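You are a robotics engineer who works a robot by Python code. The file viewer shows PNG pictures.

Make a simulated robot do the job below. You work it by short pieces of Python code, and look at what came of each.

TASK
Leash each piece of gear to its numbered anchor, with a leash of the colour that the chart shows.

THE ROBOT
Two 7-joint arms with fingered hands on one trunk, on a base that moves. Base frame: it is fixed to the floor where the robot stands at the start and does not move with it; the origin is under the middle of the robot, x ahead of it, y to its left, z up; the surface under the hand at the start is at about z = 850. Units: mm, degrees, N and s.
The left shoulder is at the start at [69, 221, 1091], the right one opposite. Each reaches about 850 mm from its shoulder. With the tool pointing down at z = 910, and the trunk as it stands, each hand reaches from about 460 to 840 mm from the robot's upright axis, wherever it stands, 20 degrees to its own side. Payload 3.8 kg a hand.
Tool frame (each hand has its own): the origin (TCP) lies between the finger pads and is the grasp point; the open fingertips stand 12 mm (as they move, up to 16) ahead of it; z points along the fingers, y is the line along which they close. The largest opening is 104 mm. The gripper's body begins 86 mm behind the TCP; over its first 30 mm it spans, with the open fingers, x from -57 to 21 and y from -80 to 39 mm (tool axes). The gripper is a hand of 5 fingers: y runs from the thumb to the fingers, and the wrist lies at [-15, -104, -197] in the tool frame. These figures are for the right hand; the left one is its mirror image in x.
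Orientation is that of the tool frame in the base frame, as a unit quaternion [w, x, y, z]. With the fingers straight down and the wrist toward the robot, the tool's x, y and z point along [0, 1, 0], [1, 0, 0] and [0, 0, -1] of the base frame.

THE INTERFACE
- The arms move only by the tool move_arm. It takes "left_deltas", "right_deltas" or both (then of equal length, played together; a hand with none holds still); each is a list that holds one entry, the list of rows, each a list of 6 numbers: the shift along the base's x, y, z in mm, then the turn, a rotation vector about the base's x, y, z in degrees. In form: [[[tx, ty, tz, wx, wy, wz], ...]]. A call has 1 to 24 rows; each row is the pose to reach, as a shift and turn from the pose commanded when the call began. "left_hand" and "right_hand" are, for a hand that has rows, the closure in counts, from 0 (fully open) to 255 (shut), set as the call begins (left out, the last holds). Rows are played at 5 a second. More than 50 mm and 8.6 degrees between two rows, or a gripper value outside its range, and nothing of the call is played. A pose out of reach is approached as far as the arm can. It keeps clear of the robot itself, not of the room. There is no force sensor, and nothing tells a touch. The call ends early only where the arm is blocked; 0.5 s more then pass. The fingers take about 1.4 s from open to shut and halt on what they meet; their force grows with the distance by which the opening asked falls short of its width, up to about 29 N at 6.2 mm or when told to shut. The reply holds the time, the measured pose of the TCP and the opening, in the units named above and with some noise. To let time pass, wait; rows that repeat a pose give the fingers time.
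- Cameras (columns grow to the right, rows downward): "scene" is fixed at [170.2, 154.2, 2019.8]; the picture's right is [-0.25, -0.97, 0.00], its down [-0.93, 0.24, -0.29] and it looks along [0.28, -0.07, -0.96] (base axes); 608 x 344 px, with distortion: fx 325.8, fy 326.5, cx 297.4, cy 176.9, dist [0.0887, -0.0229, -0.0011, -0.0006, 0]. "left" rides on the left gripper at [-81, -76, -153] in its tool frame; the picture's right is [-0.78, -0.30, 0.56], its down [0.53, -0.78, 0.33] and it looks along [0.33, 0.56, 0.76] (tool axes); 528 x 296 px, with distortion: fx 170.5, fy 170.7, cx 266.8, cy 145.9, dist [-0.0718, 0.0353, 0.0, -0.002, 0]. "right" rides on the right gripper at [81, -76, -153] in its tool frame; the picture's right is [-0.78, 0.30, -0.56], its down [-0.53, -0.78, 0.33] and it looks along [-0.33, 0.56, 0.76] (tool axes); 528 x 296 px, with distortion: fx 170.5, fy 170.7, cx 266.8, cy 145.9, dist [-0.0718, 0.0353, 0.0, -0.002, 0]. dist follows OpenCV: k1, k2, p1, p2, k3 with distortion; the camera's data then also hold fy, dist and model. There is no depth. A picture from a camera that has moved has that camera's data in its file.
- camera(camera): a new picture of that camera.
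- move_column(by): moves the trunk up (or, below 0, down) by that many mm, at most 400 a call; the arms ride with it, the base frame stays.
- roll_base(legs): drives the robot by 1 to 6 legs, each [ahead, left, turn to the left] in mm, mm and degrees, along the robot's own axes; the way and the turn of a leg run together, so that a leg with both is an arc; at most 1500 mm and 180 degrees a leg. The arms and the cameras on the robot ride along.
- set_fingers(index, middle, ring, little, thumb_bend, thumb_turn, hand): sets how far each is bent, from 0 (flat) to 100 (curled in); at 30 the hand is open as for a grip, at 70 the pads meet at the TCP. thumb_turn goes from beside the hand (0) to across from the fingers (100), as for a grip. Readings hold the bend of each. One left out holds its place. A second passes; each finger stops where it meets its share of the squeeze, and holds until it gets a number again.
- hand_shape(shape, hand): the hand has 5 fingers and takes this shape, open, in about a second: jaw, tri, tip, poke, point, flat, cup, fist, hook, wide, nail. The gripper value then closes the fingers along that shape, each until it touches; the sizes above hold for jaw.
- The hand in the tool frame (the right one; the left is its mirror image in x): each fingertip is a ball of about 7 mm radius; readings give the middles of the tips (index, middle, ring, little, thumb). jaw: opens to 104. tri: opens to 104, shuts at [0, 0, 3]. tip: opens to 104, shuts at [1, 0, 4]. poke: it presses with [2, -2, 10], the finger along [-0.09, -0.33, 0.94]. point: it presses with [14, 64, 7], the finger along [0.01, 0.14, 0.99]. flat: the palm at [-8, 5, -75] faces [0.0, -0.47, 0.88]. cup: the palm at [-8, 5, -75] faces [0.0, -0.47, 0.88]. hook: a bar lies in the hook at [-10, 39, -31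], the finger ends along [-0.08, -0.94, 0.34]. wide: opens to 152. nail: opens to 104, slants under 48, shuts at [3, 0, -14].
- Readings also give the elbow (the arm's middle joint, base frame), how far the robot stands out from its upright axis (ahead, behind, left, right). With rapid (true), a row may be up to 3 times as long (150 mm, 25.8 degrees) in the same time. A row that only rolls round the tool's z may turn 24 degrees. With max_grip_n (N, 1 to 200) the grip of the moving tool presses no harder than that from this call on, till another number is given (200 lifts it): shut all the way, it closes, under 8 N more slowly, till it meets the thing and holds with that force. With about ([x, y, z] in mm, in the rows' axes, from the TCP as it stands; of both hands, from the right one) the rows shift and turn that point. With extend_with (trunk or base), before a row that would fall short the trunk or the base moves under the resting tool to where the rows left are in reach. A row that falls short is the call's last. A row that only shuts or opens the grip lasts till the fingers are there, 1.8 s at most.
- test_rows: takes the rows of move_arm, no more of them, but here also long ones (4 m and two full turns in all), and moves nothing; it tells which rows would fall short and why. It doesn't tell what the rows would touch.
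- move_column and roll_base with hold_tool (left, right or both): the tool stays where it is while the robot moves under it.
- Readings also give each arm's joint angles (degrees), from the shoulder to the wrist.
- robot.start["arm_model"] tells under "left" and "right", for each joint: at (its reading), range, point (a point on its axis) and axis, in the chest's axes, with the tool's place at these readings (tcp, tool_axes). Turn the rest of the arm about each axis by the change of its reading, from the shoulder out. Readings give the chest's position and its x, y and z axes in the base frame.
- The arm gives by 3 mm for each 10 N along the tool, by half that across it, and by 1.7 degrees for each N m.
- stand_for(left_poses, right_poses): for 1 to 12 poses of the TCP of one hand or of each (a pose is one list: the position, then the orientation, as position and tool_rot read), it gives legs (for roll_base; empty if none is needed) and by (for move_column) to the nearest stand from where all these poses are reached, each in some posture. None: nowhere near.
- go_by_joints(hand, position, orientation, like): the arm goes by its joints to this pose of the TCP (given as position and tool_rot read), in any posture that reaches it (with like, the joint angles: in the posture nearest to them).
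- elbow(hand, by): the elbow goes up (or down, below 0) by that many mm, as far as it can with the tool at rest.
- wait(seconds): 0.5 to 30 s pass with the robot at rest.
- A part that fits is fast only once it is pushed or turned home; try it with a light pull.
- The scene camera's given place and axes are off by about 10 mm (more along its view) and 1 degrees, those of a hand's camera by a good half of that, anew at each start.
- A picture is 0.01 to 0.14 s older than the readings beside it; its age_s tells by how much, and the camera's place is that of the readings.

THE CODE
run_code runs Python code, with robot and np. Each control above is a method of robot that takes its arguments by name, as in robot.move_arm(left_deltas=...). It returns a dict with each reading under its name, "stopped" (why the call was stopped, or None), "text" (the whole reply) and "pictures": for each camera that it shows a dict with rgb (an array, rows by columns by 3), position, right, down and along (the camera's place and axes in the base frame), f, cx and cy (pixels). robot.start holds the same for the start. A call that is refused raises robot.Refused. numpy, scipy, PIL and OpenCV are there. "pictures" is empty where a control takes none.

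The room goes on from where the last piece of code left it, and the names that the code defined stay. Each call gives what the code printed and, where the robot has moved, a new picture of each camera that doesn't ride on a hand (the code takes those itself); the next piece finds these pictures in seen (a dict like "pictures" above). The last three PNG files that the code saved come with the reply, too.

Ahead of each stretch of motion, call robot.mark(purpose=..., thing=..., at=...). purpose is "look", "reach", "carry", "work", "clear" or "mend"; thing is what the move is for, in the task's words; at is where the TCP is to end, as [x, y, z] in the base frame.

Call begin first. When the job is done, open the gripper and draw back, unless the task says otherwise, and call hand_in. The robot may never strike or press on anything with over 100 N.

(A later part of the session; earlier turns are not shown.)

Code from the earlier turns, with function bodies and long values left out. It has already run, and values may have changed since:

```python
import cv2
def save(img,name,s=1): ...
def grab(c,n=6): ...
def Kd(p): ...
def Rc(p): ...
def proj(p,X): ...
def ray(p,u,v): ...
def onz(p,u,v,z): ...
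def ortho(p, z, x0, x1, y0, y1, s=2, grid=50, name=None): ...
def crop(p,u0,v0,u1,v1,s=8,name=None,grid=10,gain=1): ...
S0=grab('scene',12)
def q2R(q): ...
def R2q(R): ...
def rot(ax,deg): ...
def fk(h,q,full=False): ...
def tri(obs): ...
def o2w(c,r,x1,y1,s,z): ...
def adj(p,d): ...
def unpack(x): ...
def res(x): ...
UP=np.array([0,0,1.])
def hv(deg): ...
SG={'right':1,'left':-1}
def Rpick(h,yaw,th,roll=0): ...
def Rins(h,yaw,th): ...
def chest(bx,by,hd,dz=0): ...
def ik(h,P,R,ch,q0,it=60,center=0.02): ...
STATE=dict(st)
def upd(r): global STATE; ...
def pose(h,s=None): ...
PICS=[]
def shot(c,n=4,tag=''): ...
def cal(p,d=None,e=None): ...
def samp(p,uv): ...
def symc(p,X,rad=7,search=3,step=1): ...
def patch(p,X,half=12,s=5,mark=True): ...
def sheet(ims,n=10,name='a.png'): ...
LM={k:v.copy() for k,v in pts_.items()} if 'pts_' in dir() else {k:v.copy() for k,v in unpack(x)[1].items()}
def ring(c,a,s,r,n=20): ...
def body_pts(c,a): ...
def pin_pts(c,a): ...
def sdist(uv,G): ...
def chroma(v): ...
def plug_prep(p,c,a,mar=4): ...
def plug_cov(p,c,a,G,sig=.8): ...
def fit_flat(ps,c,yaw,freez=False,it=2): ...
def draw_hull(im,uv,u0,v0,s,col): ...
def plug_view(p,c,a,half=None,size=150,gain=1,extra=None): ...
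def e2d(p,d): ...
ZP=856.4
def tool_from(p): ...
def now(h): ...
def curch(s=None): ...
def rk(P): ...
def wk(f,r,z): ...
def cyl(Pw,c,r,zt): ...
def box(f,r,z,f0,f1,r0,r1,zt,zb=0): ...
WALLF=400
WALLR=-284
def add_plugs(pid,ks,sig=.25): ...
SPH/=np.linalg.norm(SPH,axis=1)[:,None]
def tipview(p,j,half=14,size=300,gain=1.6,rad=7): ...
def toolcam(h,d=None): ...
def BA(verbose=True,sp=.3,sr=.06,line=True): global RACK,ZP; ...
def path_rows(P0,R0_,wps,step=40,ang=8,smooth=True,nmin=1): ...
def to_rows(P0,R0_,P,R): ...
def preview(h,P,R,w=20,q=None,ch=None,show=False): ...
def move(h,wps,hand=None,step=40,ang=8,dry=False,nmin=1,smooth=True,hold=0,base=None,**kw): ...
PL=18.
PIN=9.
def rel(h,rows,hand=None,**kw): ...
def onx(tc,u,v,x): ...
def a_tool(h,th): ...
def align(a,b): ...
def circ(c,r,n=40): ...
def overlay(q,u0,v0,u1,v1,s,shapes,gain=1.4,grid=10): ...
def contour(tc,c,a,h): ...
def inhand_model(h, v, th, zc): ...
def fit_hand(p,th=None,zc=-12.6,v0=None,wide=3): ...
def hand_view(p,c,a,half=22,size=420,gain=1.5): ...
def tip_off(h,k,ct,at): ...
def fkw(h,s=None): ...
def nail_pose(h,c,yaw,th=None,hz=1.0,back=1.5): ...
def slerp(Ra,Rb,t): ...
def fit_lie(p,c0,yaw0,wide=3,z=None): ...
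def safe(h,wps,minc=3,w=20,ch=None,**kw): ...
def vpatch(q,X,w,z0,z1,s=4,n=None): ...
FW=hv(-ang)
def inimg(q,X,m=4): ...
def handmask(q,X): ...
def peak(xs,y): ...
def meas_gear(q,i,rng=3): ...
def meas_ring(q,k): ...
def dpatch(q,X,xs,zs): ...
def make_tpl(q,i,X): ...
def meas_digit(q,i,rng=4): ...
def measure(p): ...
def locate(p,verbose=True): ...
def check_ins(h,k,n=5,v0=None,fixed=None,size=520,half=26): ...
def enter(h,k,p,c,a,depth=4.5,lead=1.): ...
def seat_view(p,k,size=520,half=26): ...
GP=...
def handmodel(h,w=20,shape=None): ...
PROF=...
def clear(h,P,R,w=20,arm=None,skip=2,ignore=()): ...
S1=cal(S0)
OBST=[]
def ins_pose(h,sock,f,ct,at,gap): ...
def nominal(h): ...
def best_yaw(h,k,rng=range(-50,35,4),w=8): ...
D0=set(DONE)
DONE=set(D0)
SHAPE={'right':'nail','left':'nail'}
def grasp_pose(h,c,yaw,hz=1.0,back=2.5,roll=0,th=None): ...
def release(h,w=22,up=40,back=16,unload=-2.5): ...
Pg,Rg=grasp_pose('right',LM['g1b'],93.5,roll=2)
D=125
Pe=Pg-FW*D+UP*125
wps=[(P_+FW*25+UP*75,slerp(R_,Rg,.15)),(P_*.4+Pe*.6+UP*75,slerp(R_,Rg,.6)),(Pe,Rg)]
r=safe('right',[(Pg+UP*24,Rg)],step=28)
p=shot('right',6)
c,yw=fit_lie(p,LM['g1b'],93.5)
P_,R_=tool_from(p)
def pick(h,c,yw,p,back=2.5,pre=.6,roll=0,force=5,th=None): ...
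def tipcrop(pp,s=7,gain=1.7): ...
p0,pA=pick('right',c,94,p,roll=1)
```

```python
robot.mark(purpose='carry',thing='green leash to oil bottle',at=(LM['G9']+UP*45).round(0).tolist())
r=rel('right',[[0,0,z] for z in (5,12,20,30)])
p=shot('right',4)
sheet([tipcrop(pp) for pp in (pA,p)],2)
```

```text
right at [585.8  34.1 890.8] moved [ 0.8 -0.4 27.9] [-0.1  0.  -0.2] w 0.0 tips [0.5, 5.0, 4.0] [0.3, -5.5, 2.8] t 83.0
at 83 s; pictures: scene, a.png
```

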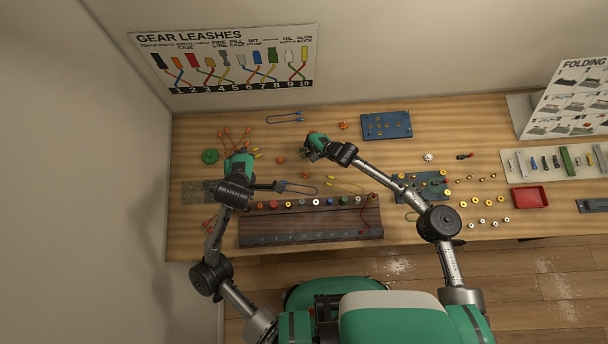

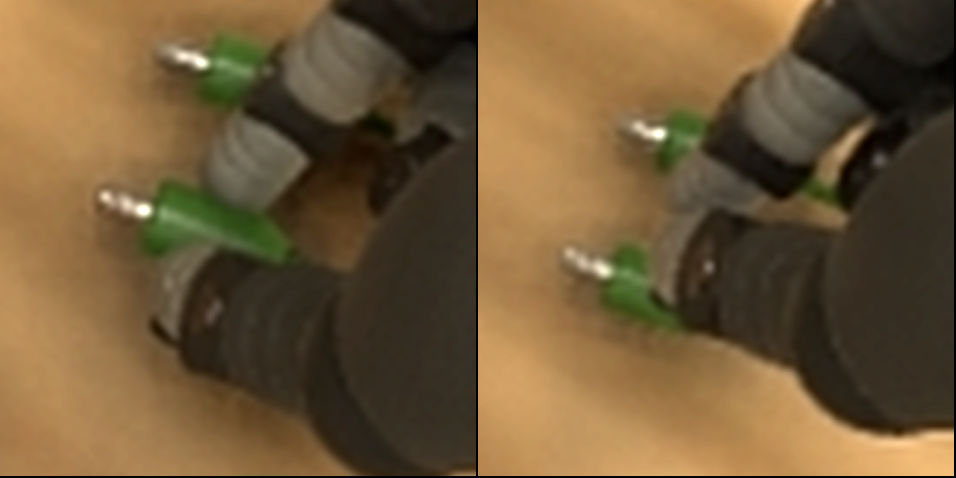

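```python
def sweep_plan(h,cT,yw,cN,roll=0,out=36,back=5.,th=None):
    th=GP['nail']['th'] if th is None else th
    R=Rpick(h,yw,th,roll); yv=Rpick(h,yw,th)[:,1]; it=np.array([-.3*SG[h],49.7,3.7])
    g=(cT+cN)/2; g=np.r_[g[:2],ZP+5.2]; push=out-(g-cT)@yv
    P0=g-R@it; return P0,R,yv,push
def chk(h,poses,w,shape):
    old=SHAPE[h]; SHAPE[h]=shape; ch=curch(); q=np.array(STATE[h+'_joint angles']); out=[]
    for P_,R_ in poses:
        q,e,pts=ik(h,P_,R_,ch,q,it=30); out.append((round(e,1),clear(h,P_,R_,w,pts,skip=0,ignore=('table',))[:2]))
    SHAPE[h]=old; return out
cT,yT=fit_lie(p,LM['g1b'],94); cN=LM['g1a']; print(cT,yT)
cT=LM['g1b'].copy(); yT=94
robot.mark(purpose='mend',thing='green leash',at=cT.round(0).tolist())
P0,Rs,yv,push=sweep_plan('right',cT,yT,cN,roll=-22); print(push,chk('right',[(P0+UP*18,Rs),(P0,Rs),(P0+yv*push,Rs)],85,'tip'))
SHAPE['right']='nail'
Pg,Rg=grasp_pose('right',cT,yT,back=5)
print(chk('right',[(Pg+UP*20,Rg),(Pg,Rg)],22,'nail'),chk('right',[(now('right')[0]+UP*10,now('right')[1])],104,'tip'))
```

```text
[584.672  39.596 856.63 ] 95.20796318847184
22.13650595313097 [(np.float64(2.0), [(25.8, 'ob3', 12), (54.8, 'ob0', 5)]), (np.float64(1.7), [(12.2, 'ob3', 12), (44.6, 'ob0', 39)]), (np.float64(21.4), [(14.9, 'ob3', 12), (27.6, 'ob0', 39)])]
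[(np.float64(0.0), [(14.3, 'ob3', 15), (21.9, 'ob0', 39)]), (np.float64(0.0), [(10.9, 'ob3', 17), (13.6, 'ob0', 39)])] [(np.float64(0.0), [(15.2, 'ob3', 12), (38.4, 'ob0', 39)])]
at 83 s; pictures: none, as the robot has not moved
```

```python
P0,Rs,yv,push=sweep_plan('right',cT,yT,cN,roll=-11,out=35); cc=chk('right',[(P0+UP*18,Rs),(P0,Rs),(P0+yv*push,Rs)],85,'tip'); print(cc)
assert max(c[0] for c in cc)<1.5 and min(c[1][0][0] for c in cc)>2
r=rel('right',[[0,0,10]])
r=upd(robot.hand_shape(shape='nail',hand='right'))
r=move('right',[(P0+UP*20,Rs)],hand=48,step=14,ang=5)
p=shot('right',4); P_,R_=tool_from(p); q=cal(p); t=P_+R_@np.array(r['right_fingertips'][0]); print(r['right_fingertips'][0],t-(cT+cN)/2)
sheet([plug_view(q,cT,hv(yT),half=45,size=500,gain=1.5,extra=[t+7*SPH,t-UP*20+7*SPH])],3,'b.png')
```

```text
[(np.float64(0.0), [(14.5, 'ob3', 12), (57.0, 'ob0', 3)]), (np.float64(0.0), [(6.4, 'ob3', 12), (49.8, 'ob0', 39)]), (np.float64(0.0), [(5.6, 'ob3', 12), (32.2, 'ob0', 39)])]
right at [586.2  33.5 902.6] moved [ 0.4 -0.6 11.8] [-0.1  0.   0.1] w 0.0 tips [1.8, 4.5, 4.0] [0.2, -5.3, 3.6] t 83.7
right at [550.7  37.5 894.2] err [-0.3  1.5 -0.7] [ 0.2 -0.1 -0.4] w 85.3 q [100, 0, -85, 52, 78, -64, 46] t 85.9
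["right joints allow a turn about the tool's z of: [40.0, -50.0]"]
[-0.3, 49.0, 4.0] [-1.044  1.226 24.355]
at 86 s; pictures: scene, b.png
```

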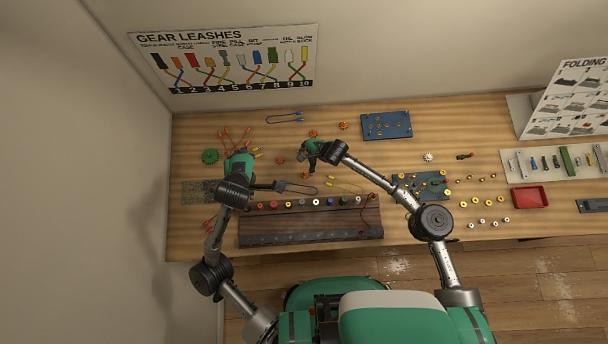

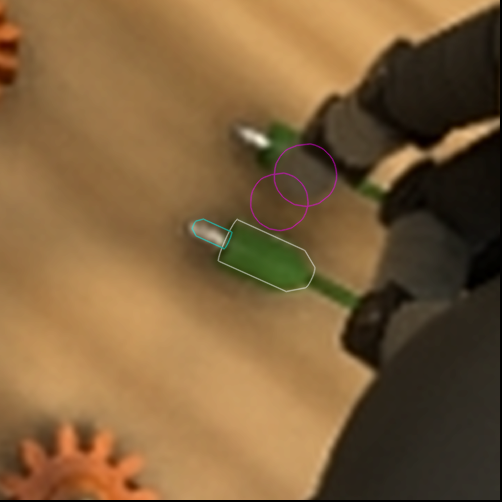

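```python
def do_sweep(h,P0,Rs,yv,push,Pg,Rg,thing,hover=14):
    P_,R_=now(h); P_=np.mean([P_,np.array(STATE[h+'_position']),fkw(h)[0]],0)
    robot.mark(purpose='work',thing=thing,at=(P0+yv*push).round(0).tolist())
    Ps=[P0+UP*9,P0+UP*1.5,P0+yv*push*.15,P0+yv*push*.45,P0+yv*push*.75,P0+yv*push]
    r=rel(h,to_rows(P_,R_,np.array(Ps),np.array([Rs]*len(Ps))))
    robot.mark(purpose='reach',thing=thing,at=Pg.round(0).tolist())
    Pa=Ps[-1]; Pe=Pg+UP*hover; d=Pe-Pa
    Ps=[Pa+d*[t,t,0]+UP*(z+d[2]*u) for t,z,u in ((.15,4,0),(.4,6,0),(.65,5,0),(.85,3,.1),(1,0,.45),(1,0,1))]
    Rr=slerp(Rs,Rg,[.05,.2,.45,.75,1,1])
    return rel(h,to_rows(Pa,Rs,np.array(Ps),Rr),hand=200)
def look_lie(h,c0,yw0,size=480):
    p=shot(h,5); c,yw=fit_lie(p,c0,yw0); P_,R_=tool_from(p); print('lie',c.round(1),round(yw,1),'was',np.round(c0,1),round(yw0,1))
    return p,c,yw,plug_view(cal(p),c,hv(yw),half=40,size=size,gain=1.6,extra=[P_+R_@np.array(p['state'][h+'_fingertips'][j])+7*SPH for j in (0,4)])
r=do_sweep('right',P0,Rs,yv,push,Pg,Rg,'green leash')
p,c,yw,im=look_lie('right',cT,yT); sheet([im])
```

```text
right at [570.8  36.  874.8] moved [ 20.1  -1.5 -19.4] [-0.1  0.1  0.6] w 85.3 tips [-0.3, 49.0, 4.0] [-0.3, -50.2, 3.3] t 87.9
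right at [584.7  33.9 856.8] moved [ 13.9  -2.1 -18. ] [  0.6 -10.9   0. ] w 25.4 tips [1.8, 18.5, -13.5] [2.5, -20.8, -15.3] t 89.5
lie [585.2  39.8 856.6] 94.8 was [585.2  38.9 856.6] 94
at 90 s; pictures: scene, a.png
```

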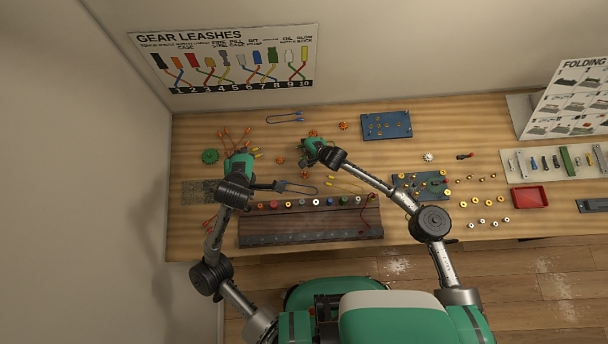

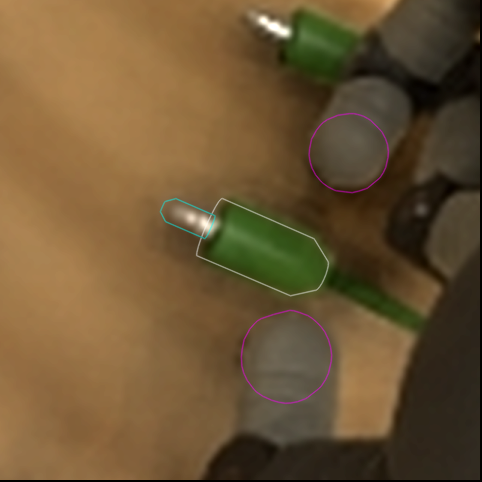

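```python
p0,pA=pick('right',c-hv(yw)*.5,yw,p,back=5)
robot.mark(purpose='carry',thing='green leash to oil bottle',at=(LM['G9']+UP*45).round(0).tolist())
r=rel('right',[[0,0,z] for z in (6,14,22,32,45)])
p=shot('right',4)
sheet([tipcrop(pp,6) for pp in (pA,p)],2)
```

```text
right at [586.1  36.3 844.1] err [0.1 0.8 1.4] [ 0.3  0.  -0.1] w 22.9 q [95, 0, -89, 51, 70, -49, 48] t 90.5
["right joints allow a turn about the tool's z of: [40.0, -40.0]"]
right at [586.1  36.2 843.9] moved [-0.  -0.1 -0.2] [-0. -0. -0.] w 8.7 tips [2.8, 9.9, -13.9] [3.0, -12.7, -16.0] t 91.7
right at [587.4  36.  887.7] moved [ 1.3 -0.2 43.8] [-0. -0. -0.] w 6.7 tips [3.0, 9.3, -12.4] [2.9, -12.9, -14.6] t 93.1
at 93 s; pictures: scene, a.png
```

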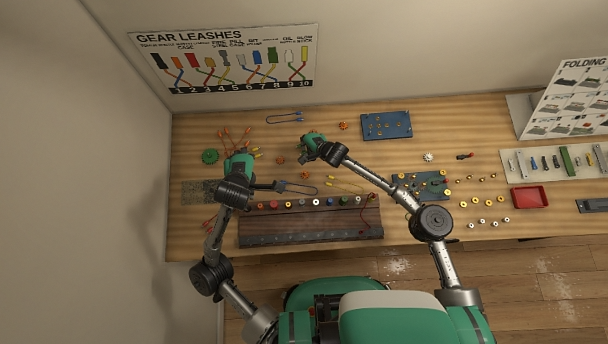

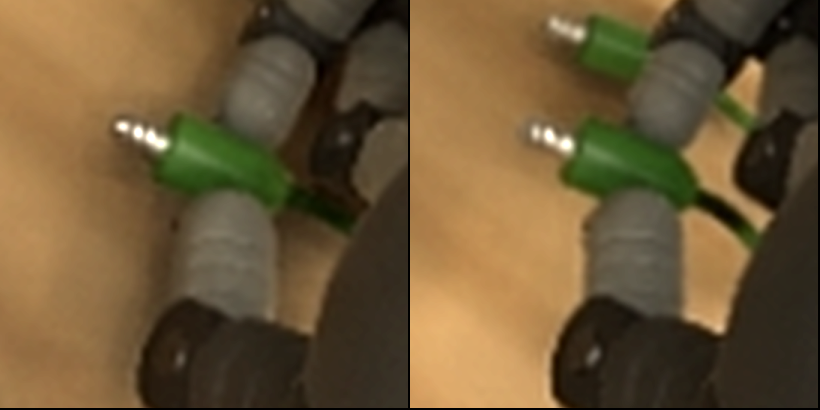

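```python
GP['nail']['x0']=7.8
def yaw_scan(h,k,ct,at,rng,w=8):
    return [(f,[(a,b) for a,b,_ in clear(h,*ins_pose(h,LM[k],f,ct,at,0),w,ignore=(k,'rail') if k[0]=='A' else (k,))[:2]]) for f in rng]
ct,at=nominal('right'); print(yaw_scan('right','G9',ct,at,range(-24,-3,4)))
f=-15
Ph,Rh=ins_pose('right',LM['G9'],f,ct,at,PIN+38)
P_,R_=now('right')
wps=[(np.array([545,-20,965]),slerp(R_,Rh,.2)),(np.array([440,-125,1015]),slerp(R_,Rh,.62)),(np.array([392,-125,1008]),slerp(R_,Rh,.9)),(Ph,Rh)]
r=safe('right',wps,max_grip_n=13)
p=shot('right',5); P_,R_,q=locate(p); ct,at,vh=fit_hand(p,v0=[7.8,-1,0]); print(vh)
sheet([hand_view(p,ct,at,size=500),crop(p,160,60,360,260,2.5,grid=0,gain=1.4)],2)
```

```text
[(-24, [(-4.9, 'G8'), (2.9, 'G10')]), (-20, [(-2.5, 'G8'), (1.4, 'G10')]), (-16, [(0.1, 'G8'), (0.2, 'G10')]), (-12, [(-0.7, 'G10'), (1.6, 'plugG10')]), (-8, [(-1.2, 'G10'), (1.1, 'plugG10')]), (-4, [(-1.3, 'G10'), (-0.4, 'plugG10')])]
preview 14 (15.1, 'plugG10', 15) 13 0.0 [ 77.  56. -76. 143.   5. -55.  -8.]
right at [ 382.7 -100.2  982.5] err [-0.7 -0.4  1.4] [-0.2 -0.1  0.1] w 5.1 q [115, 54, -111, 144, 2, -54, 16] t 96.4
["right joints allow a turn about the tool's z of: [200.0, -170.0]"]
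locate n 7 rms 0.56 shift [0.  0.8 1.1] prior [ 0.1  0.8 -0.3]
[ 8.121 -2.883 -4.057]
at 97 s; pictures: scene, a.png
```

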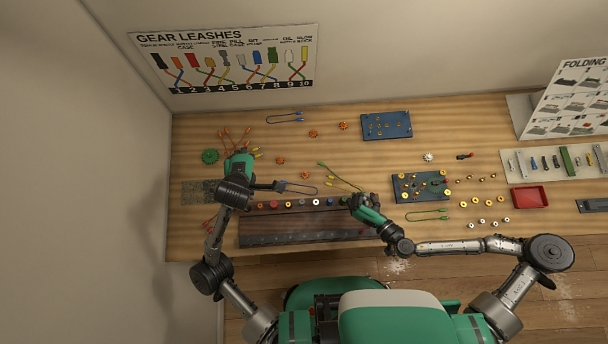

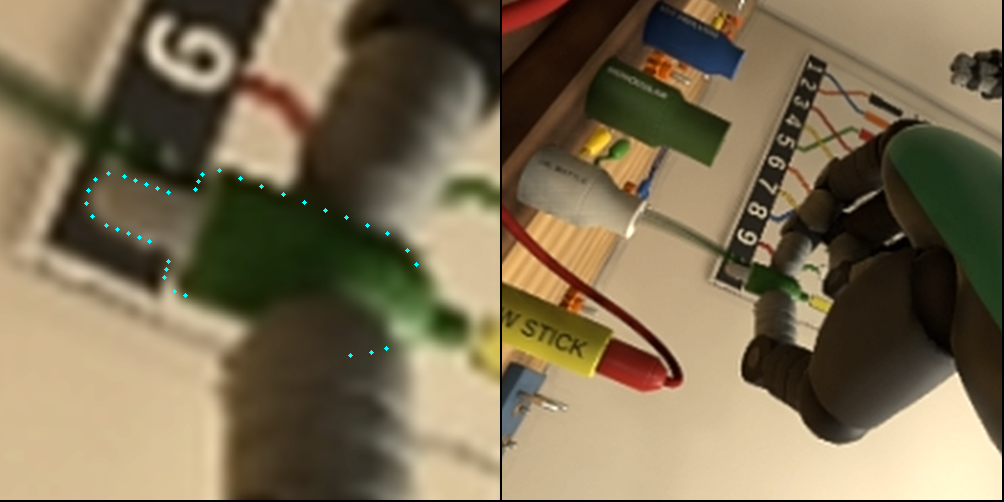

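```python
print(yaw_scan('right','G9',ct,at,range(-22,-9,3)))
f=-16
Pi,Ri=ins_pose('right',LM['G9'],f,ct,at,PIN+3.5)
r=move('right',[(Pi+UP*14,Ri),(Pi,Ri)],step=11,ang=3,base=(P_,R_))
p,c_,a_,v_,im=check_ins('right','G9',v0=vh); sheet([im,crop(p,190,90,350,250,3.25,grid=0,gain=1.6)],2)
```

```text
[(-22, [(-4.5, 'G8'), (3.0, 'G10')]), (-19, [(-2.7, 'G8'), (2.0, 'G10')]), (-16, [(-0.7, 'G8'), (1.2, 'G10')]), (-13, [(0.6, 'G10'), (1.3, 'G8')]), (-10, [(0.1, 'G10'), (2.8, 'plugG10')])]
right at [ 383.3 -100.3  946.8] err [-0.5 -1.7 -0.3] [-0.4 -0.2 -0.3] w 5.3 q [106, 53, -112, 142, -12, -56, 22] t 100.8
["right joints allow a turn about the tool's z of: [200.0, -220.0]"]
locate n 7 rms 0.56 shift [ 0.1  1.  -0.2] prior [ 0.7  1.3 -0.7]
G9 fit [ 7.8 -2.4 -1. ] tip-sock: depth 0.2 left 0.5 up 3.3 lean depth 1.6 left 2.6
at 101 s; pictures: scene, a.png
```

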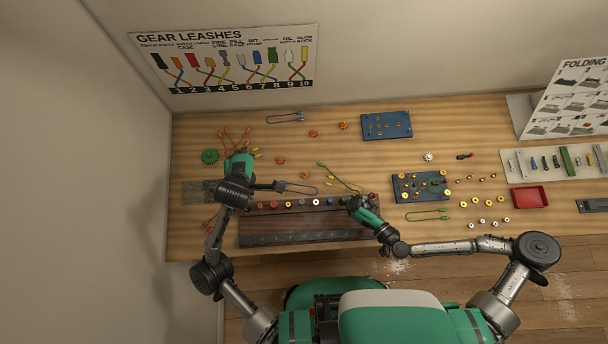

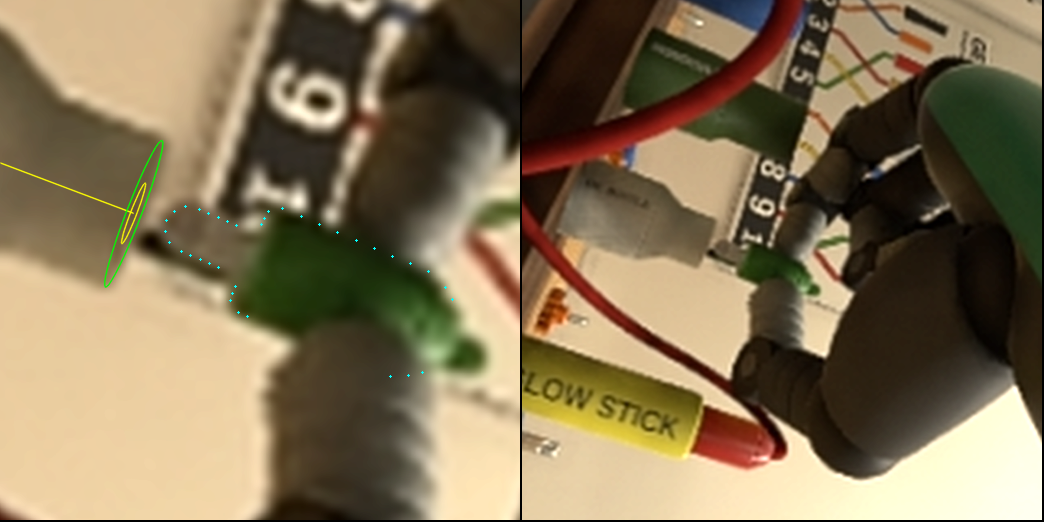

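```python
vh=(vh+v_)/2; ct,at=inhand_model('right',vh,15,-12.6)
r=enter('right','G9',p,ct,at,depth=4)
p,c2,a2,v2,im=check_ins('right','G9',v0=vh,fixed=vh,size=440,half=22); sheet([im])
```

```text
right at [ 383.1 -100.5  939.7] moved [-0.2 -0.2 -7. ] [ 0.1 -0.1  0.1] w 4.8 tips [4.3, 9.1, -13.1] [3.2, -11.5, -14.7] t 102.1
locate n 6 rms 0.43 shift [ 0.7  1.6 -0.3] prior [ 1.   1.3 -0.5]
free fit [ 5.2 -2.8 -2.8]
G9 fit [ 8.  -2.7 -2.5] tip-sock: depth 0.4 left 0.2 up -4.0 lean depth 0.9 left 1.3
at 102 s; pictures: scene, a.png
```

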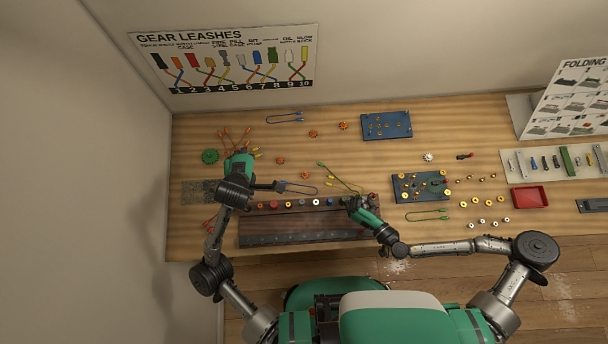

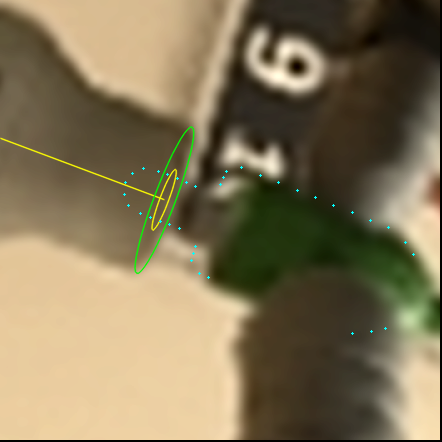

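```python
def press(h,k,dist=14,force=24):
    n=int(np.ceil(dist/2.8))
    r=rel(h,[[0,0,0]]+[[0,0,-dist*(i+1)/n] for i in range(n)],max_grip_n=force)
    p=shot(h,5); P_,R_,q=locate(p); print(P_.round(1)); return p
p=press('right','G9'); sheet([seat_view(p,'G9',460,21),crop(p,190,90,350,250,2.875,grid=0,gain=1.6)],2)
```

```text
right at [382.8 -98.1 929.9] moved [-0.4  2.4 -9.9] [ 0.2 -0.   0.1] w 3.5 tips [2.9, 8.5, -13.9] [-0.1, -11.8, -15.8] t 103.8
locate n 6 rms 0.55 shift [-1.3 -0.2 -0.1] prior [-0.1  0.2 -0.6]
[381.6 -98.3 929.6]
at 104 s; pictures: scene, a.png
```

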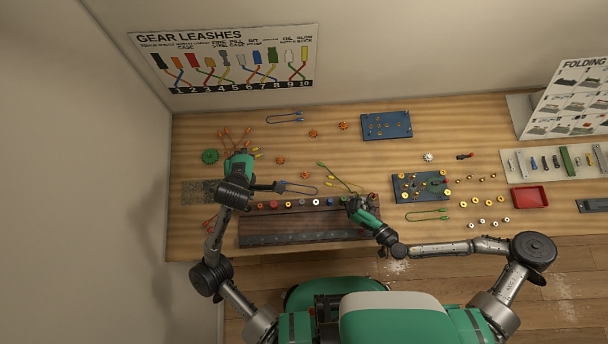

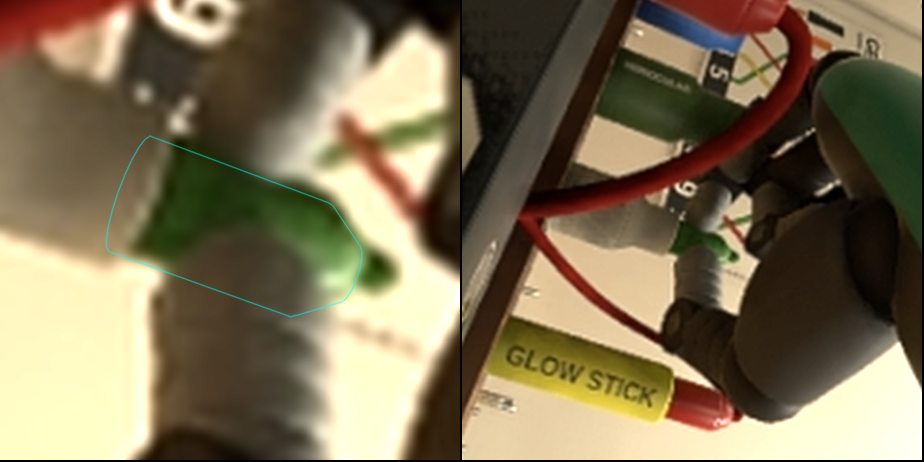

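```python
pprev=p
r=rel('right',[[0,0,-2.5],[0,0,-2.5],[0,0,2.5],[0,0,7]])
p=shot('right',5); P_,R_,q=locate(p); print(P_); DONE.add('G9')
S=shot('scene',8); pl=shot('left',5)
sheet([seat_view(pprev,'G9',400,18),seat_view(p,'G9',400,18),ortho(cal(pl),ZP,420,620,-100,100,2)],3)
```

```text
right at [383.7 -99.2 930.7] moved [ 0.8 -1.1  0.9] [-0.1  0.4 -0.1] w 3.1 tips [4.1, 6.7, -13.4] [2.9, -12.4, -15.6] t 105.3
locate n 5 rms 0.74 shift [-0.8  1.  -0.3] prior [0.  0.4 0.4]
[382.87  -98.181 930.562]
at 106 s; pictures: scene, a.png
```

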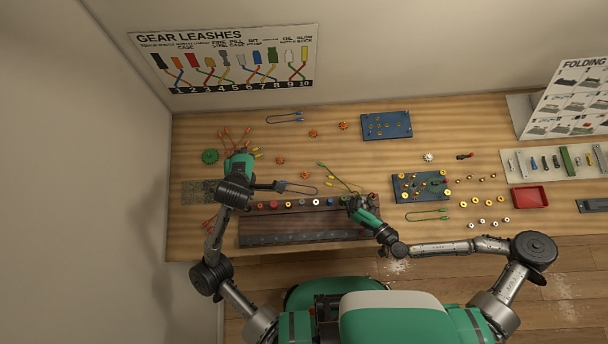

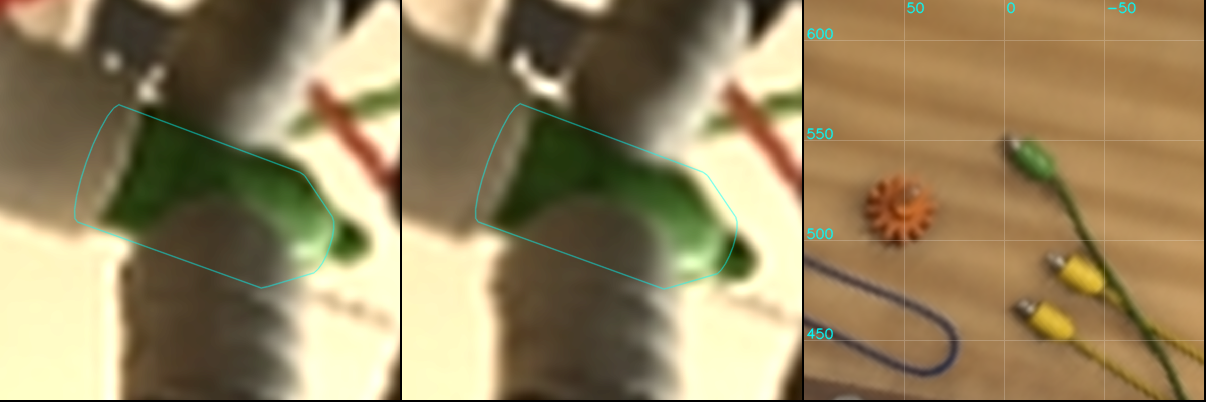

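```python
cB,yB=fit_lie(pl,np.array([541,-13,ZP]),50); print(cB,yB)
def release_up(h,w=15,unload=-2.5,up=36):
    P_,R_=now(h); f_=R_[:,2]*[1,1,0]; f_/=np.linalg.norm(f_)
    robot.mark(purpose='clear',thing='leash plug',at=(P_-f_*8+UP*up).round(0).tolist())
    return rel(h,[UP*unload,UP*unload,UP*unload,UP*unload,UP*4-f_*1.5,UP*up*.45-f_*4,UP*up-f_*8],hand=int(round(255*(1-w/104))))
r=release_up('right')
Pg,Rg=grasp_pose('right',cB,yB,back=4.5)
robot.mark(purpose='reach',thing='green leash, free plug',at=Pg.round(0).tolist())
P_,R_=now('right')
wps=[(P_+FW*25+UP*35,slerp(R_,Rg,.18)),(P_*.4+Pg*.6+UP*100,slerp(R_,Rg,.65)),(Pg+UP*65,slerp(R_,Rg,.96)),(Pg+UP*16,Rg)]
r=safe('right',wps,hand=200)
p,c,yw,im=look_lie('right',cB,yB); sheet([im])
```

```text
[542.009 -15.6   856.63 ] 47.81018901892074
right at [375.8 -97.5 967.8] moved [-7.8  1.7 36.9] [0.  0.1 0.1] w 14.9 tips [2.2, 15.4, -13.3] [3.3, -17.0, -14.8] t 107.5
preview 18 (11.9, 'plugG10', 15) 0 0.0 [ 93.   6. -85.  73.  41. -85. 106.]
right at [540.1 -16.8 858.7] err [ 0.1  1.5 -0.1] [0.1 0.  0. ] w 22.3 q [81, 3, -70, 73, 26, -90, 98] t 111.6
["right joints allow a turn about the tool's z of: [50.0, -140.0]"]
lie [542.1 -14.7 856.6] 53.8 was [542.  -15.6 856.6] 47.8
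at 112 s; pictures: scene, a.png
```

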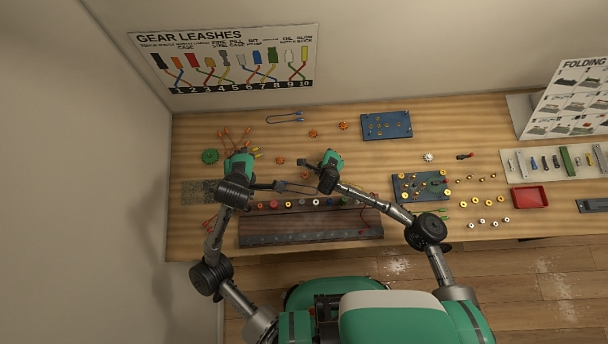

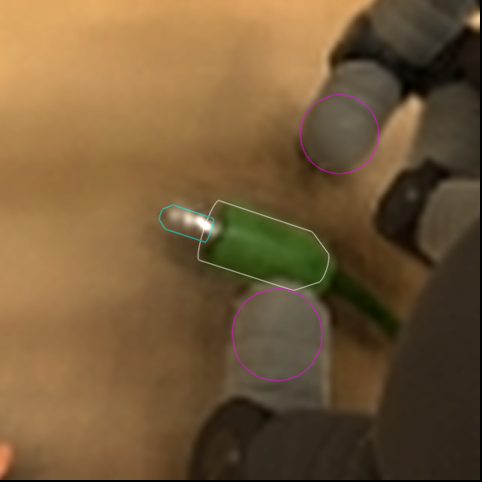

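```python
p0,pA=pick('right',c-hv(yw)*.7,51,p,back=4.5)
robot.mark(purpose='carry',thing='green leash to anchor 10',at=(LM['A10']+UP*25).round(0).tolist())
r=rel('right',[[0,0,z] for z in (6,14,22,32,45)])
p=shot('right',3); a=tipcrop(p,6)
assert r['right_grip_width']>3.5
ct,at=nominal('right'); print(yaw_scan('right','A10',ct,at,range(-14,15,4)))
f=0
Ph,Rh=ins_pose('right',LM['A10'],f,ct,at,PIN+36)
P_,R_=now('right')
wps=[(np.array([505,-45,985]),slerp(R_,Rh,.25)),(np.array([440,-90,1050]),slerp(R_,Rh,.7)),(np.array([405,-110,1062]),Rh)]
r=safe('right',wps,max_grip_n=13)
r=upd(robot.roll_base(legs=[[-125,0,0]])); print(r['robot x, y, heading'],now('right')[0])
r=safe('right',[(Ph+UP*25,Rh),(Ph,Rh)],step=32)
p=shot('right',5); P_,R_,q=locate(p); ct,at,vh=fit_hand(p,v0=[7.5,-1.5,0]); print(vh)
sheet([a,hand_view(p,ct,at,size=408),crop(p,160,60,364,264,2,grid=0,gain=1.4)],3)
```

```text
right at [538.9 -17.1 844.2] err [-1.   1.   1.5] [-0.1 -0.  -0.2] w 22.4 q [80, 4, -71, 74, 26, -87, 96] t 112.5
["right joints allow a turn about the tool's z of: [50.0, -140.0]"]
right at [538.6 -17.3 844.1] moved [-0.3 -0.2 -0.1] [ 0.   0.  -0.1] w 10.8 tips [3.3, 10.8, -12.9] [2.9, -13.9, -14.5] t 113.2
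right at [540.8 -18.  888.6] moved [ 2.2 -0.7 44.5] [0.1 0.  0.1] w 6.9 tips [3.4, 8.9, -12.6] [3.0, -12.7, -14.6] t 114.7
[(-14, [(1.3, 'plugA9'), (26.1, 'board')]), (-10, [(2.4, 'plugA9'), (26.1, 'board')]), (-6, [(4.0, 'plugA9'), (26.1, 'board')]), (-2, [(5.7, 'plugA9'), (26.1, 'board')]), (2, [(7.4, 'plugA9'), (26.1, 'board')]), (6, [(9.4, 'plugA9'), (26.1, 'board')]), (10, [(11.5, 'plugA9'), (26.1, 'board')]), (14, [(13.7, 'plugA9'), (26.1, 'board')])]
preview 19 (53.4, 'ob3', 15) 0 0.0 [ 93.  65. -73. 136.  45. -31. -32.]
right at [ 403.5 -111.8 1062.6] err [-1.5 -1.8  0.6] [-0.1 -0.2  0.4] w 5.1 q [119, 66, -100, 136, 37, -24, -17] t 118.9
["right joints allow a turn about the tool's z of: [200.0, -200.0]"]
[-224.6, 43.6, -9.8] [ 277.775  -90.152 1061.438]
preview 4 (30.1, 'plugA9', 3) 3 0.0 [ 71.  73. -75. 136.  12. -17. -18.]
right at [ 265.9 -122.7  941. ] err [-0.9  0.9  1.1] [ 0.  -0.1  0.3] w 5.1 q [87, 73, -92, 136, -1, -16, -2] t 122.2
["right joints allow a turn about the tool's z of: [190.0, -180.0]"]
locate n 10 rms 0.22 shift [0.  0.4 0.4] prior [0.6 0.4 0.1]
[ 7.831 -3.101 -0.444]
at 123 s; pictures: scene, a.png
```

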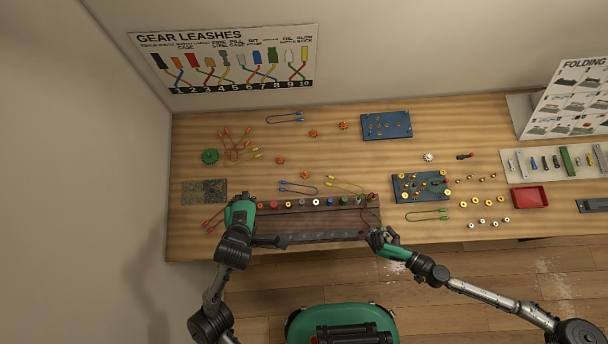

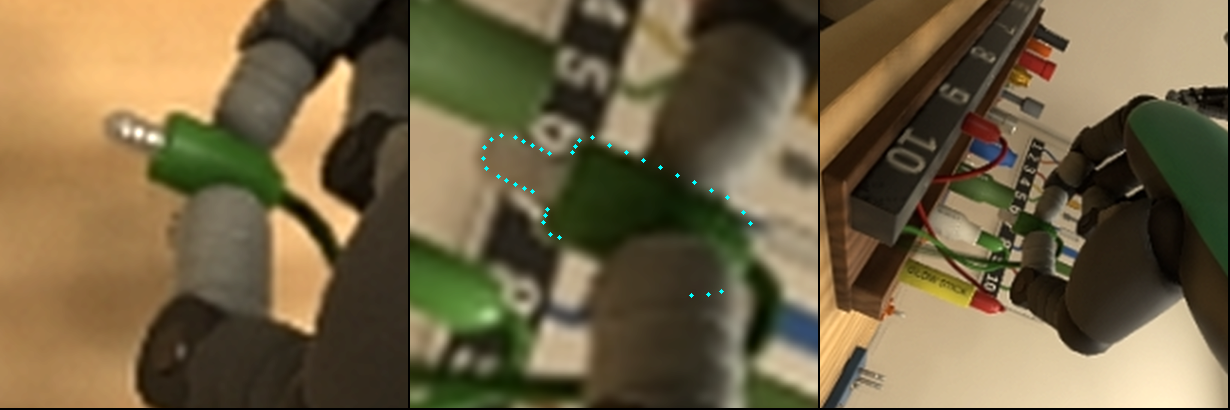

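```python
def approach(h,k,f,p,vh,th=15):
    P_,R_,q=p['loc']; ct,at=inhand_model(h,vh,th,-12.6)
    Pi,Ri=ins_pose(h,LM[k],f,ct,at,PIN+4)
    r=move(h,[(Pi+UP*13,Ri),(Pi,Ri)],step=11,ang=3,base=(P_,R_))
    p,c_,a_,v_,im=check_ins(h,k,v0=vh,size=440,half=22)
    t0=ct+at*18; t1=c_+a_*18; dev=np.linalg.norm(t0-t1)
    vh=.35*np.array(vh)+.65*v_; ct,at=inhand_model(h,vh,th,-12.6); P_,R_,q=p['loc']; d=P_+R_@(ct+at*18)-LM[k]
    print('fit change %.1f'%dev,'offset',d.round(1))
    if dev>1.6 or np.hypot(*d[:2])>3: sheet([im]); return p,vh,False
    r=enter(h,k,p,ct,at,depth=4)
    p2,c2,a2,v2,im2=check_ins(h,k,v0=vh,fixed=vh,size=440,half=22); sheet([im,im2],2)
    return p2,vh,True
p,vh,ok=approach('right','A10',f,p,vh)
```

```text
right at [ 268.1 -122.4  908.4] err [ 1.3 -0.9  0.5] [-0.4 -0.1 -0.2] w 5.1 q [76, 71, -87, 134, -12, -16, 3] t 124.4
["right joints allow a turn about the tool's z of: [180.0, -210.0]"]
locate n 8 rms 0.34 shift [-0.3  0.8 -0.3] prior [ 0.3  0.1 -0.8]
A10 fit [ 8.2 -3.5  0.3] tip-sock: depth 0.7 left -0.6 up 3.8 lean depth 0.4 left 0.4
fit change 0.4 offset [ 0.9 -0.2  3.9]
right at [ 265.7 -122.9  901.7] moved [-2.5 -0.5 -6.8] [-0.1 -0.2 -0. ] w 5.1 tips [5.1, 8.0, -12.8] [2.4, -13.3, -15.0] t 125.7
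locate n 6 rms 0.36 shift [0.4 2.4 0.5] prior [ 0.9  1.7 -0.4]
free fit [ 6.1 -3.5  1.5]
A10 fit [ 8.1 -3.3  0.1] tip-sock: depth -0.4 left 1.0 up -2.1 lean depth 0.3 left -0.0
at 126 s; pictures: scene, a.png
```

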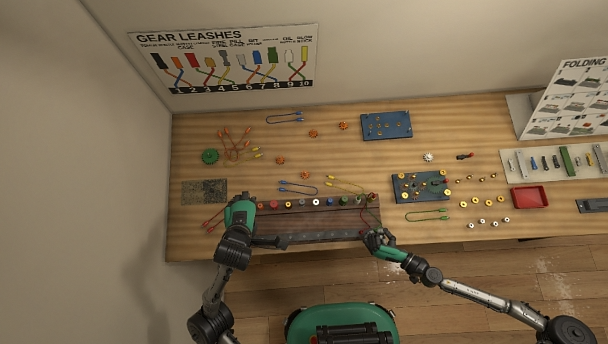

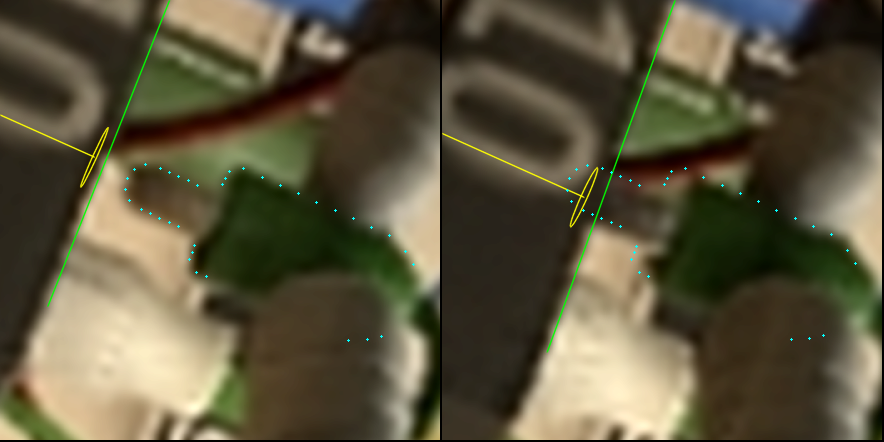

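```python
def upright(pp,k,w=16,z0=-8,z1=30,s=11,gain=2.3):
    q=pp['loc'][2]; im=vpatch(q,LM[k],w,z0,z1,s); im=np.clip(255*(np.clip(im/255*gain,0,1))**.85,0,255).astype(np.uint8)
    cv2.line(im,(int(w*s),int(z1*s)),(int(w*s),im.shape[0]),(255,255,0),1)
    for z in range(0,z1,3): cv2.line(im,(0,int((z1-z)*s)),(14 if z%9 else 40,int((z1-z)*s)),(0,255,255),1)
    return im
sel=[pp for pp in PICS if 'loc' in pp]
print([(pp['id'],pp['loc'][0].round(0).tolist()) for pp in sel])
a9=[pp for pp in sel if abs(pp['loc'][0][2]-897.4)<1.2][0]; g9=[pp for pp in sel if abs(pp['loc'][0][2]-939.4)<.8 and pp['loc'][0][0]>380][0]
sheet([upright(PICS[-2],'A10'),upright(p,'A10'),upright(a9,'A9'),upright(g9,'G9')],4)
```

```text
[(29, [372.0, -150.0, 945.0]), (37, [272.0, -81.0, 945.0]), (38, [274.0, -81.0, 905.0]), (39, [273.0, -81.0, 897.0]), (40, [274.0, -81.0, 894.0]), (41, [275.0, -81.0, 888.0]), (42, [274.0, -81.0, 888.0]), (43, [274.0, -82.0, 890.0]), (54, [383.0, -99.0, 983.0]), (55, [383.0, -99.0, 947.0]), (56, [384.0, -99.0, 939.0]), (57, [382.0, -98.0, 930.0]), (58, [383.0, -98.0, 931.0]), (65, [266.0, -122.0, 941.0]), (66, [268.0, -122.0, 908.0]), (67, [266.0, -121.0, 902.0])]
at 126 s; pictures: a.png
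```

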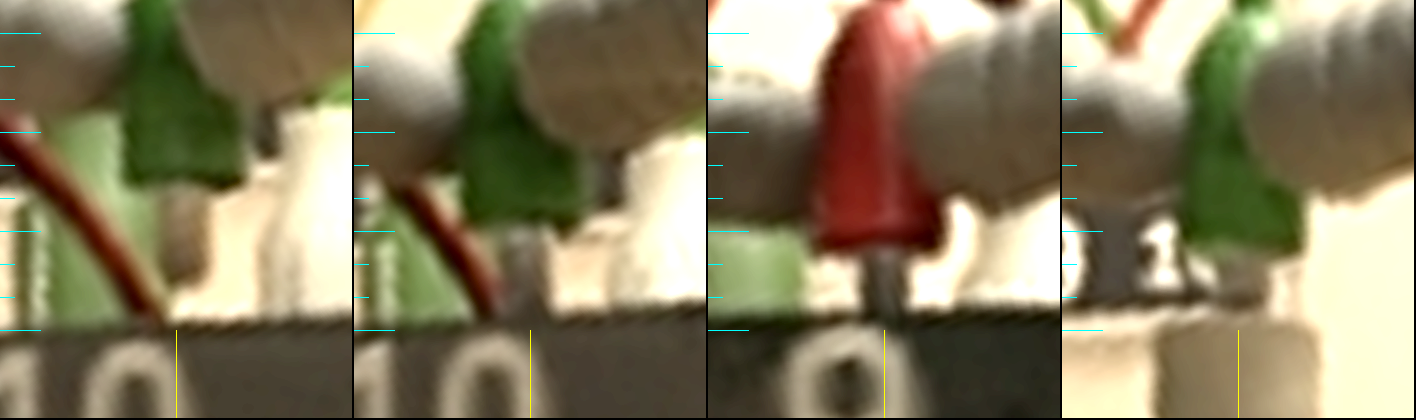

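```python
def inh(pp,vh=None,s=7.5):
    tc=toolcam(pp['cam']); tc['rgb']=pp['rgb']; h=pp['cam']; a=a_tool(h,15); c=np.array([SG[h]*6,-2,-12.6])
    los=c-tc['position']; los/=np.linalg.norm(los); l=np.cross(los,a); l/=np.linalg.norm(l); l*=-np.sign(l[1])
    xs=(np.arange(int(28*s))+.5)/s-14; zs=(np.arange(int(46*s))+.5)/s-21
    uv=proj(tc,c+xs[None,:,None]*l+zs[:,None,None]*a).astype(np.float32); im=cv2.remap(pp['rgb'],uv[...,0],uv[...,1],cv2.INTER_LANCZOS4)
    im=np.clip(255*(np.clip(im/255*1.9,0,1))**.8,0,255).astype(np.uint8)
    for y in (0,im.shape[0]-25): cv2.line(im,(int(14*s),y),(int(14*s),y+25),(0,255,255),1)
    cv2.putText(im,str(pp['id']),(2,14),0,.5,(0,255,255),1); return im
sheet([inh(PICS[i]) for i in (52,53,54,55,56,63,64,65,66,67)][:5]+[inh(PICS[i]) for i in (63,64,65,66,67)],5)
for i in (65,66,67): print(i,{k:(PICS[i]['meas'][k][0]-proj(PICS[i]['loc'][2],LM[k])).round(1).tolist() for k in PICS[i]['meas']},fkw('right',PICS[i]['state'])[0].round(1),PICS[i]['loc'][0].round(1))
```

```text
65 {'G1': [-0.3, 0.1], 'G3': [-0.1, 0.1], 'G5': [-0.4, -0.1], 'G7': [-0.2, -0.1], 'G8': [-0.1, -0.2], 'N8': [0.1, -0.1], 'G9': [0.7, -0.1], 'N9': [0.0, -0.1], 'G10': [-0.1, 0.1], 'N10': [0.0, 0.2]} [ 267.1 -122.8  941.1] [ 266.1 -122.4  941.2]
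66 {'G1': [-0.3, 0.2], 'G2': [-0.1, -0.7], 'G3': [-0.1, 0.1], 'G4': [-0.5, -0.0], 'G6': [0.7, -0.7], 'N8': [0.1, 0.1], 'N9': [0.1, -0.0], 'N10': [-0.1, 0.1]} [ 268.5 -121.3  908.4] [ 267.8 -121.6  908.2]
67 {'G1': [-0.4, 0.3], 'G3': [-0.2, -0.0], 'G6': [0.5, -1.0], 'N8': [-0.0, -0.0], 'N9': [0.0, -0.0], 'N10': [-0.1, 0.1]} [ 266.7 -120.6  901.5] [ 266.  -120.5  902.2]
at 126 s; pictures: a.png
```

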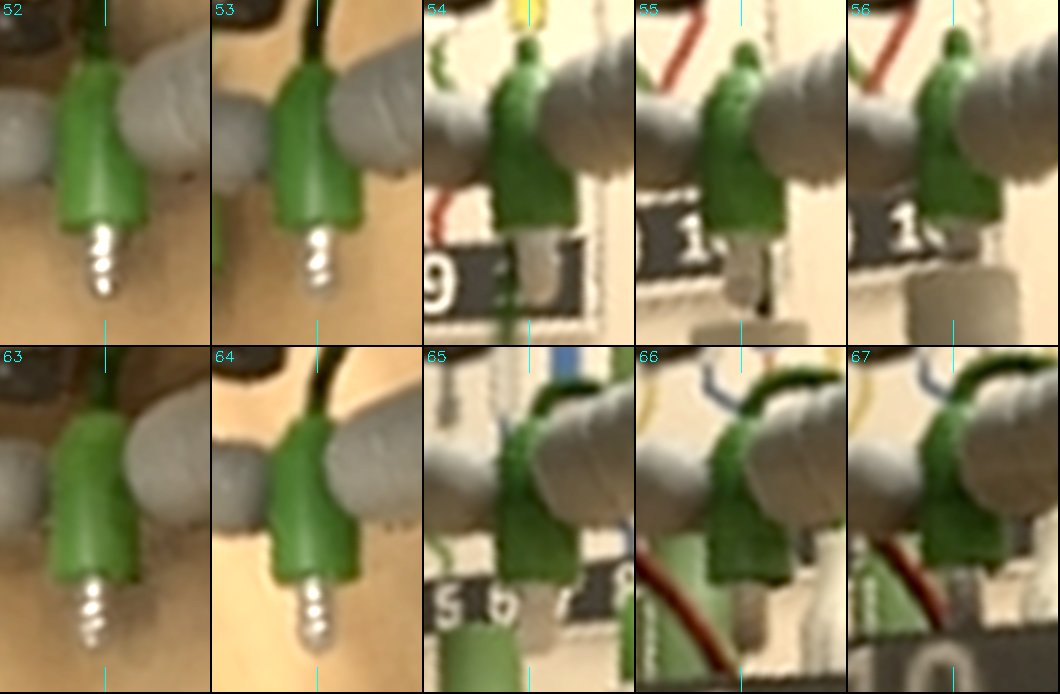

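```python
Y0={'right':-1.4,'left':-1.4}
def held(h,v,th=15,zc=None):
    c,a=inhand_model(h,v,th,-12.6); tc=toolcam(h)
    if zc is None: zc=np.clip(-13.1+1.45*(Y0[h]-v[1]),-13.5,-9.8)
    los=c-tc['position']; return c+los*(zc+12.6)/los[2],a
ct,at=held('right',vh); print(ct)
P_,R_,q=p['loc']; d=P_+R_@(ct+at*18)-LM['A10']; print(d)
robot.mark(purpose='mend',thing='green leash into anchor 10',at=(P_-d*[1,1,0]).round(0).tolist())
dx=-d*[1,1,0]
r=rel('right',[UP*4,UP*5.5+dx*.5,UP*5+dx,UP*2.5+dx,dx,dx-UP*.5],max_grip_n=10)
p,c2,a2,v2,im=check_ins('right','A10',v0=vh,fixed=vh,size=418,half=22); sheet([im,upright(p,'A10')],2)
```

```text
[  6.939  -2.142 -10.294]
[ 1.763  1.979 -1.555]
right at [ 262.9 -123.3  900. ] moved [-2.8 -0.4 -1.7] [0.  0.2 0. ] w 5.2 tips [4.9, 8.0, -14.1] [2.7, -13.0, -15.8] t 127.5
locate n 4 rms 0.16 shift [1.5 1.  0.5] prior [ 1.8  0.3 -0.2]
free fit [ 5.8 -3.8  3.8]
A10 fit [ 8.1 -3.3  0.1] tip-sock: depth -2.7 left 0.2 up -3.7 lean depth 0.2 left 0.1
at 127 s; pictures: scene, a.png
```

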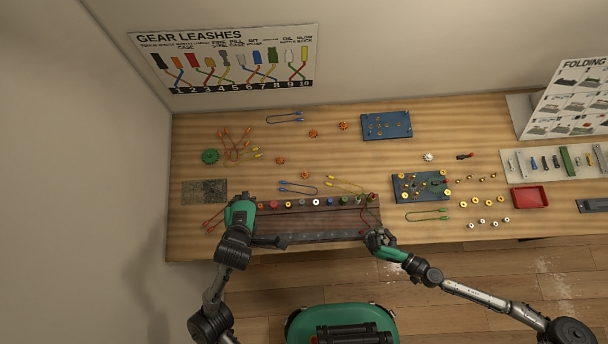

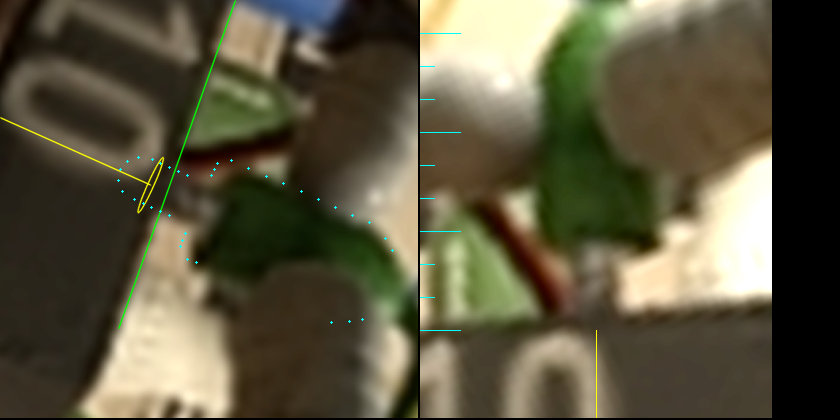

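```python
p=press('right','A10',dist=14); sheet([seat_view(p,'A10',418,21),upright(p,'A10')],2)
```

```text
right at [ 262.6 -124.1  889.4] moved [ -0.3  -0.8 -10.6] [-0.1 -0.4  0. ] w 4.0 tips [3.7, 8.4, -12.6] [1.3, -12.3, -15.2] t 129.0
locate n 3 rms 0.11 shift [1.  1.6 2.6] prior [0.8 1.1 0.7]
[ 263.6 -122.5  892. ]
at 129 s; pictures: scene, a.png
```

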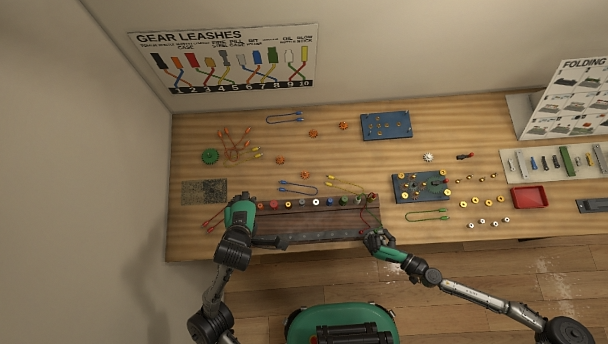

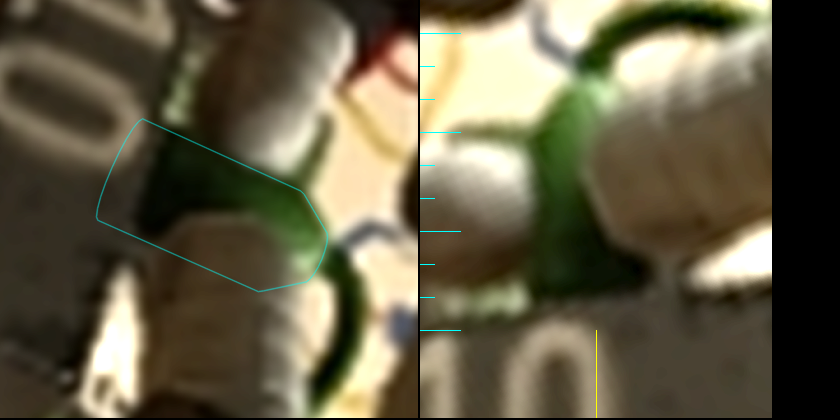

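```python
def finish(h,k,extra=2.5,up=7):
    r=rel(h,[[0,0,-extra],[0,0,-extra],[0,0,up*.35],[0,0,up]])
    p=shot(h,5); locate(p); DONE.add(k); return p
p=finish('right','A10'); sheet([seat_view(p,'A10',418,21),upright(p,'A10')],2)
S=shot('scene',8); pl=shot('left',6); ortho(cal(pl),ZP,380,620,-200,220,2.5,name='b.png');
```

```text
right at [ 263.9 -122.8  891.3] moved [1.3 1.3 1.9] [ 0.1  0.3 -0. ] w 4.0 tips [3.7, 8.4, -12.6] [2.6, -12.1, -14.5] t 130.2
locate n 4 rms 0.11 shift [0.5 0.6 1.1] prior [ 0.6  0.7 -0.3]
at 130 s; pictures: scene, a.png, b.png
```

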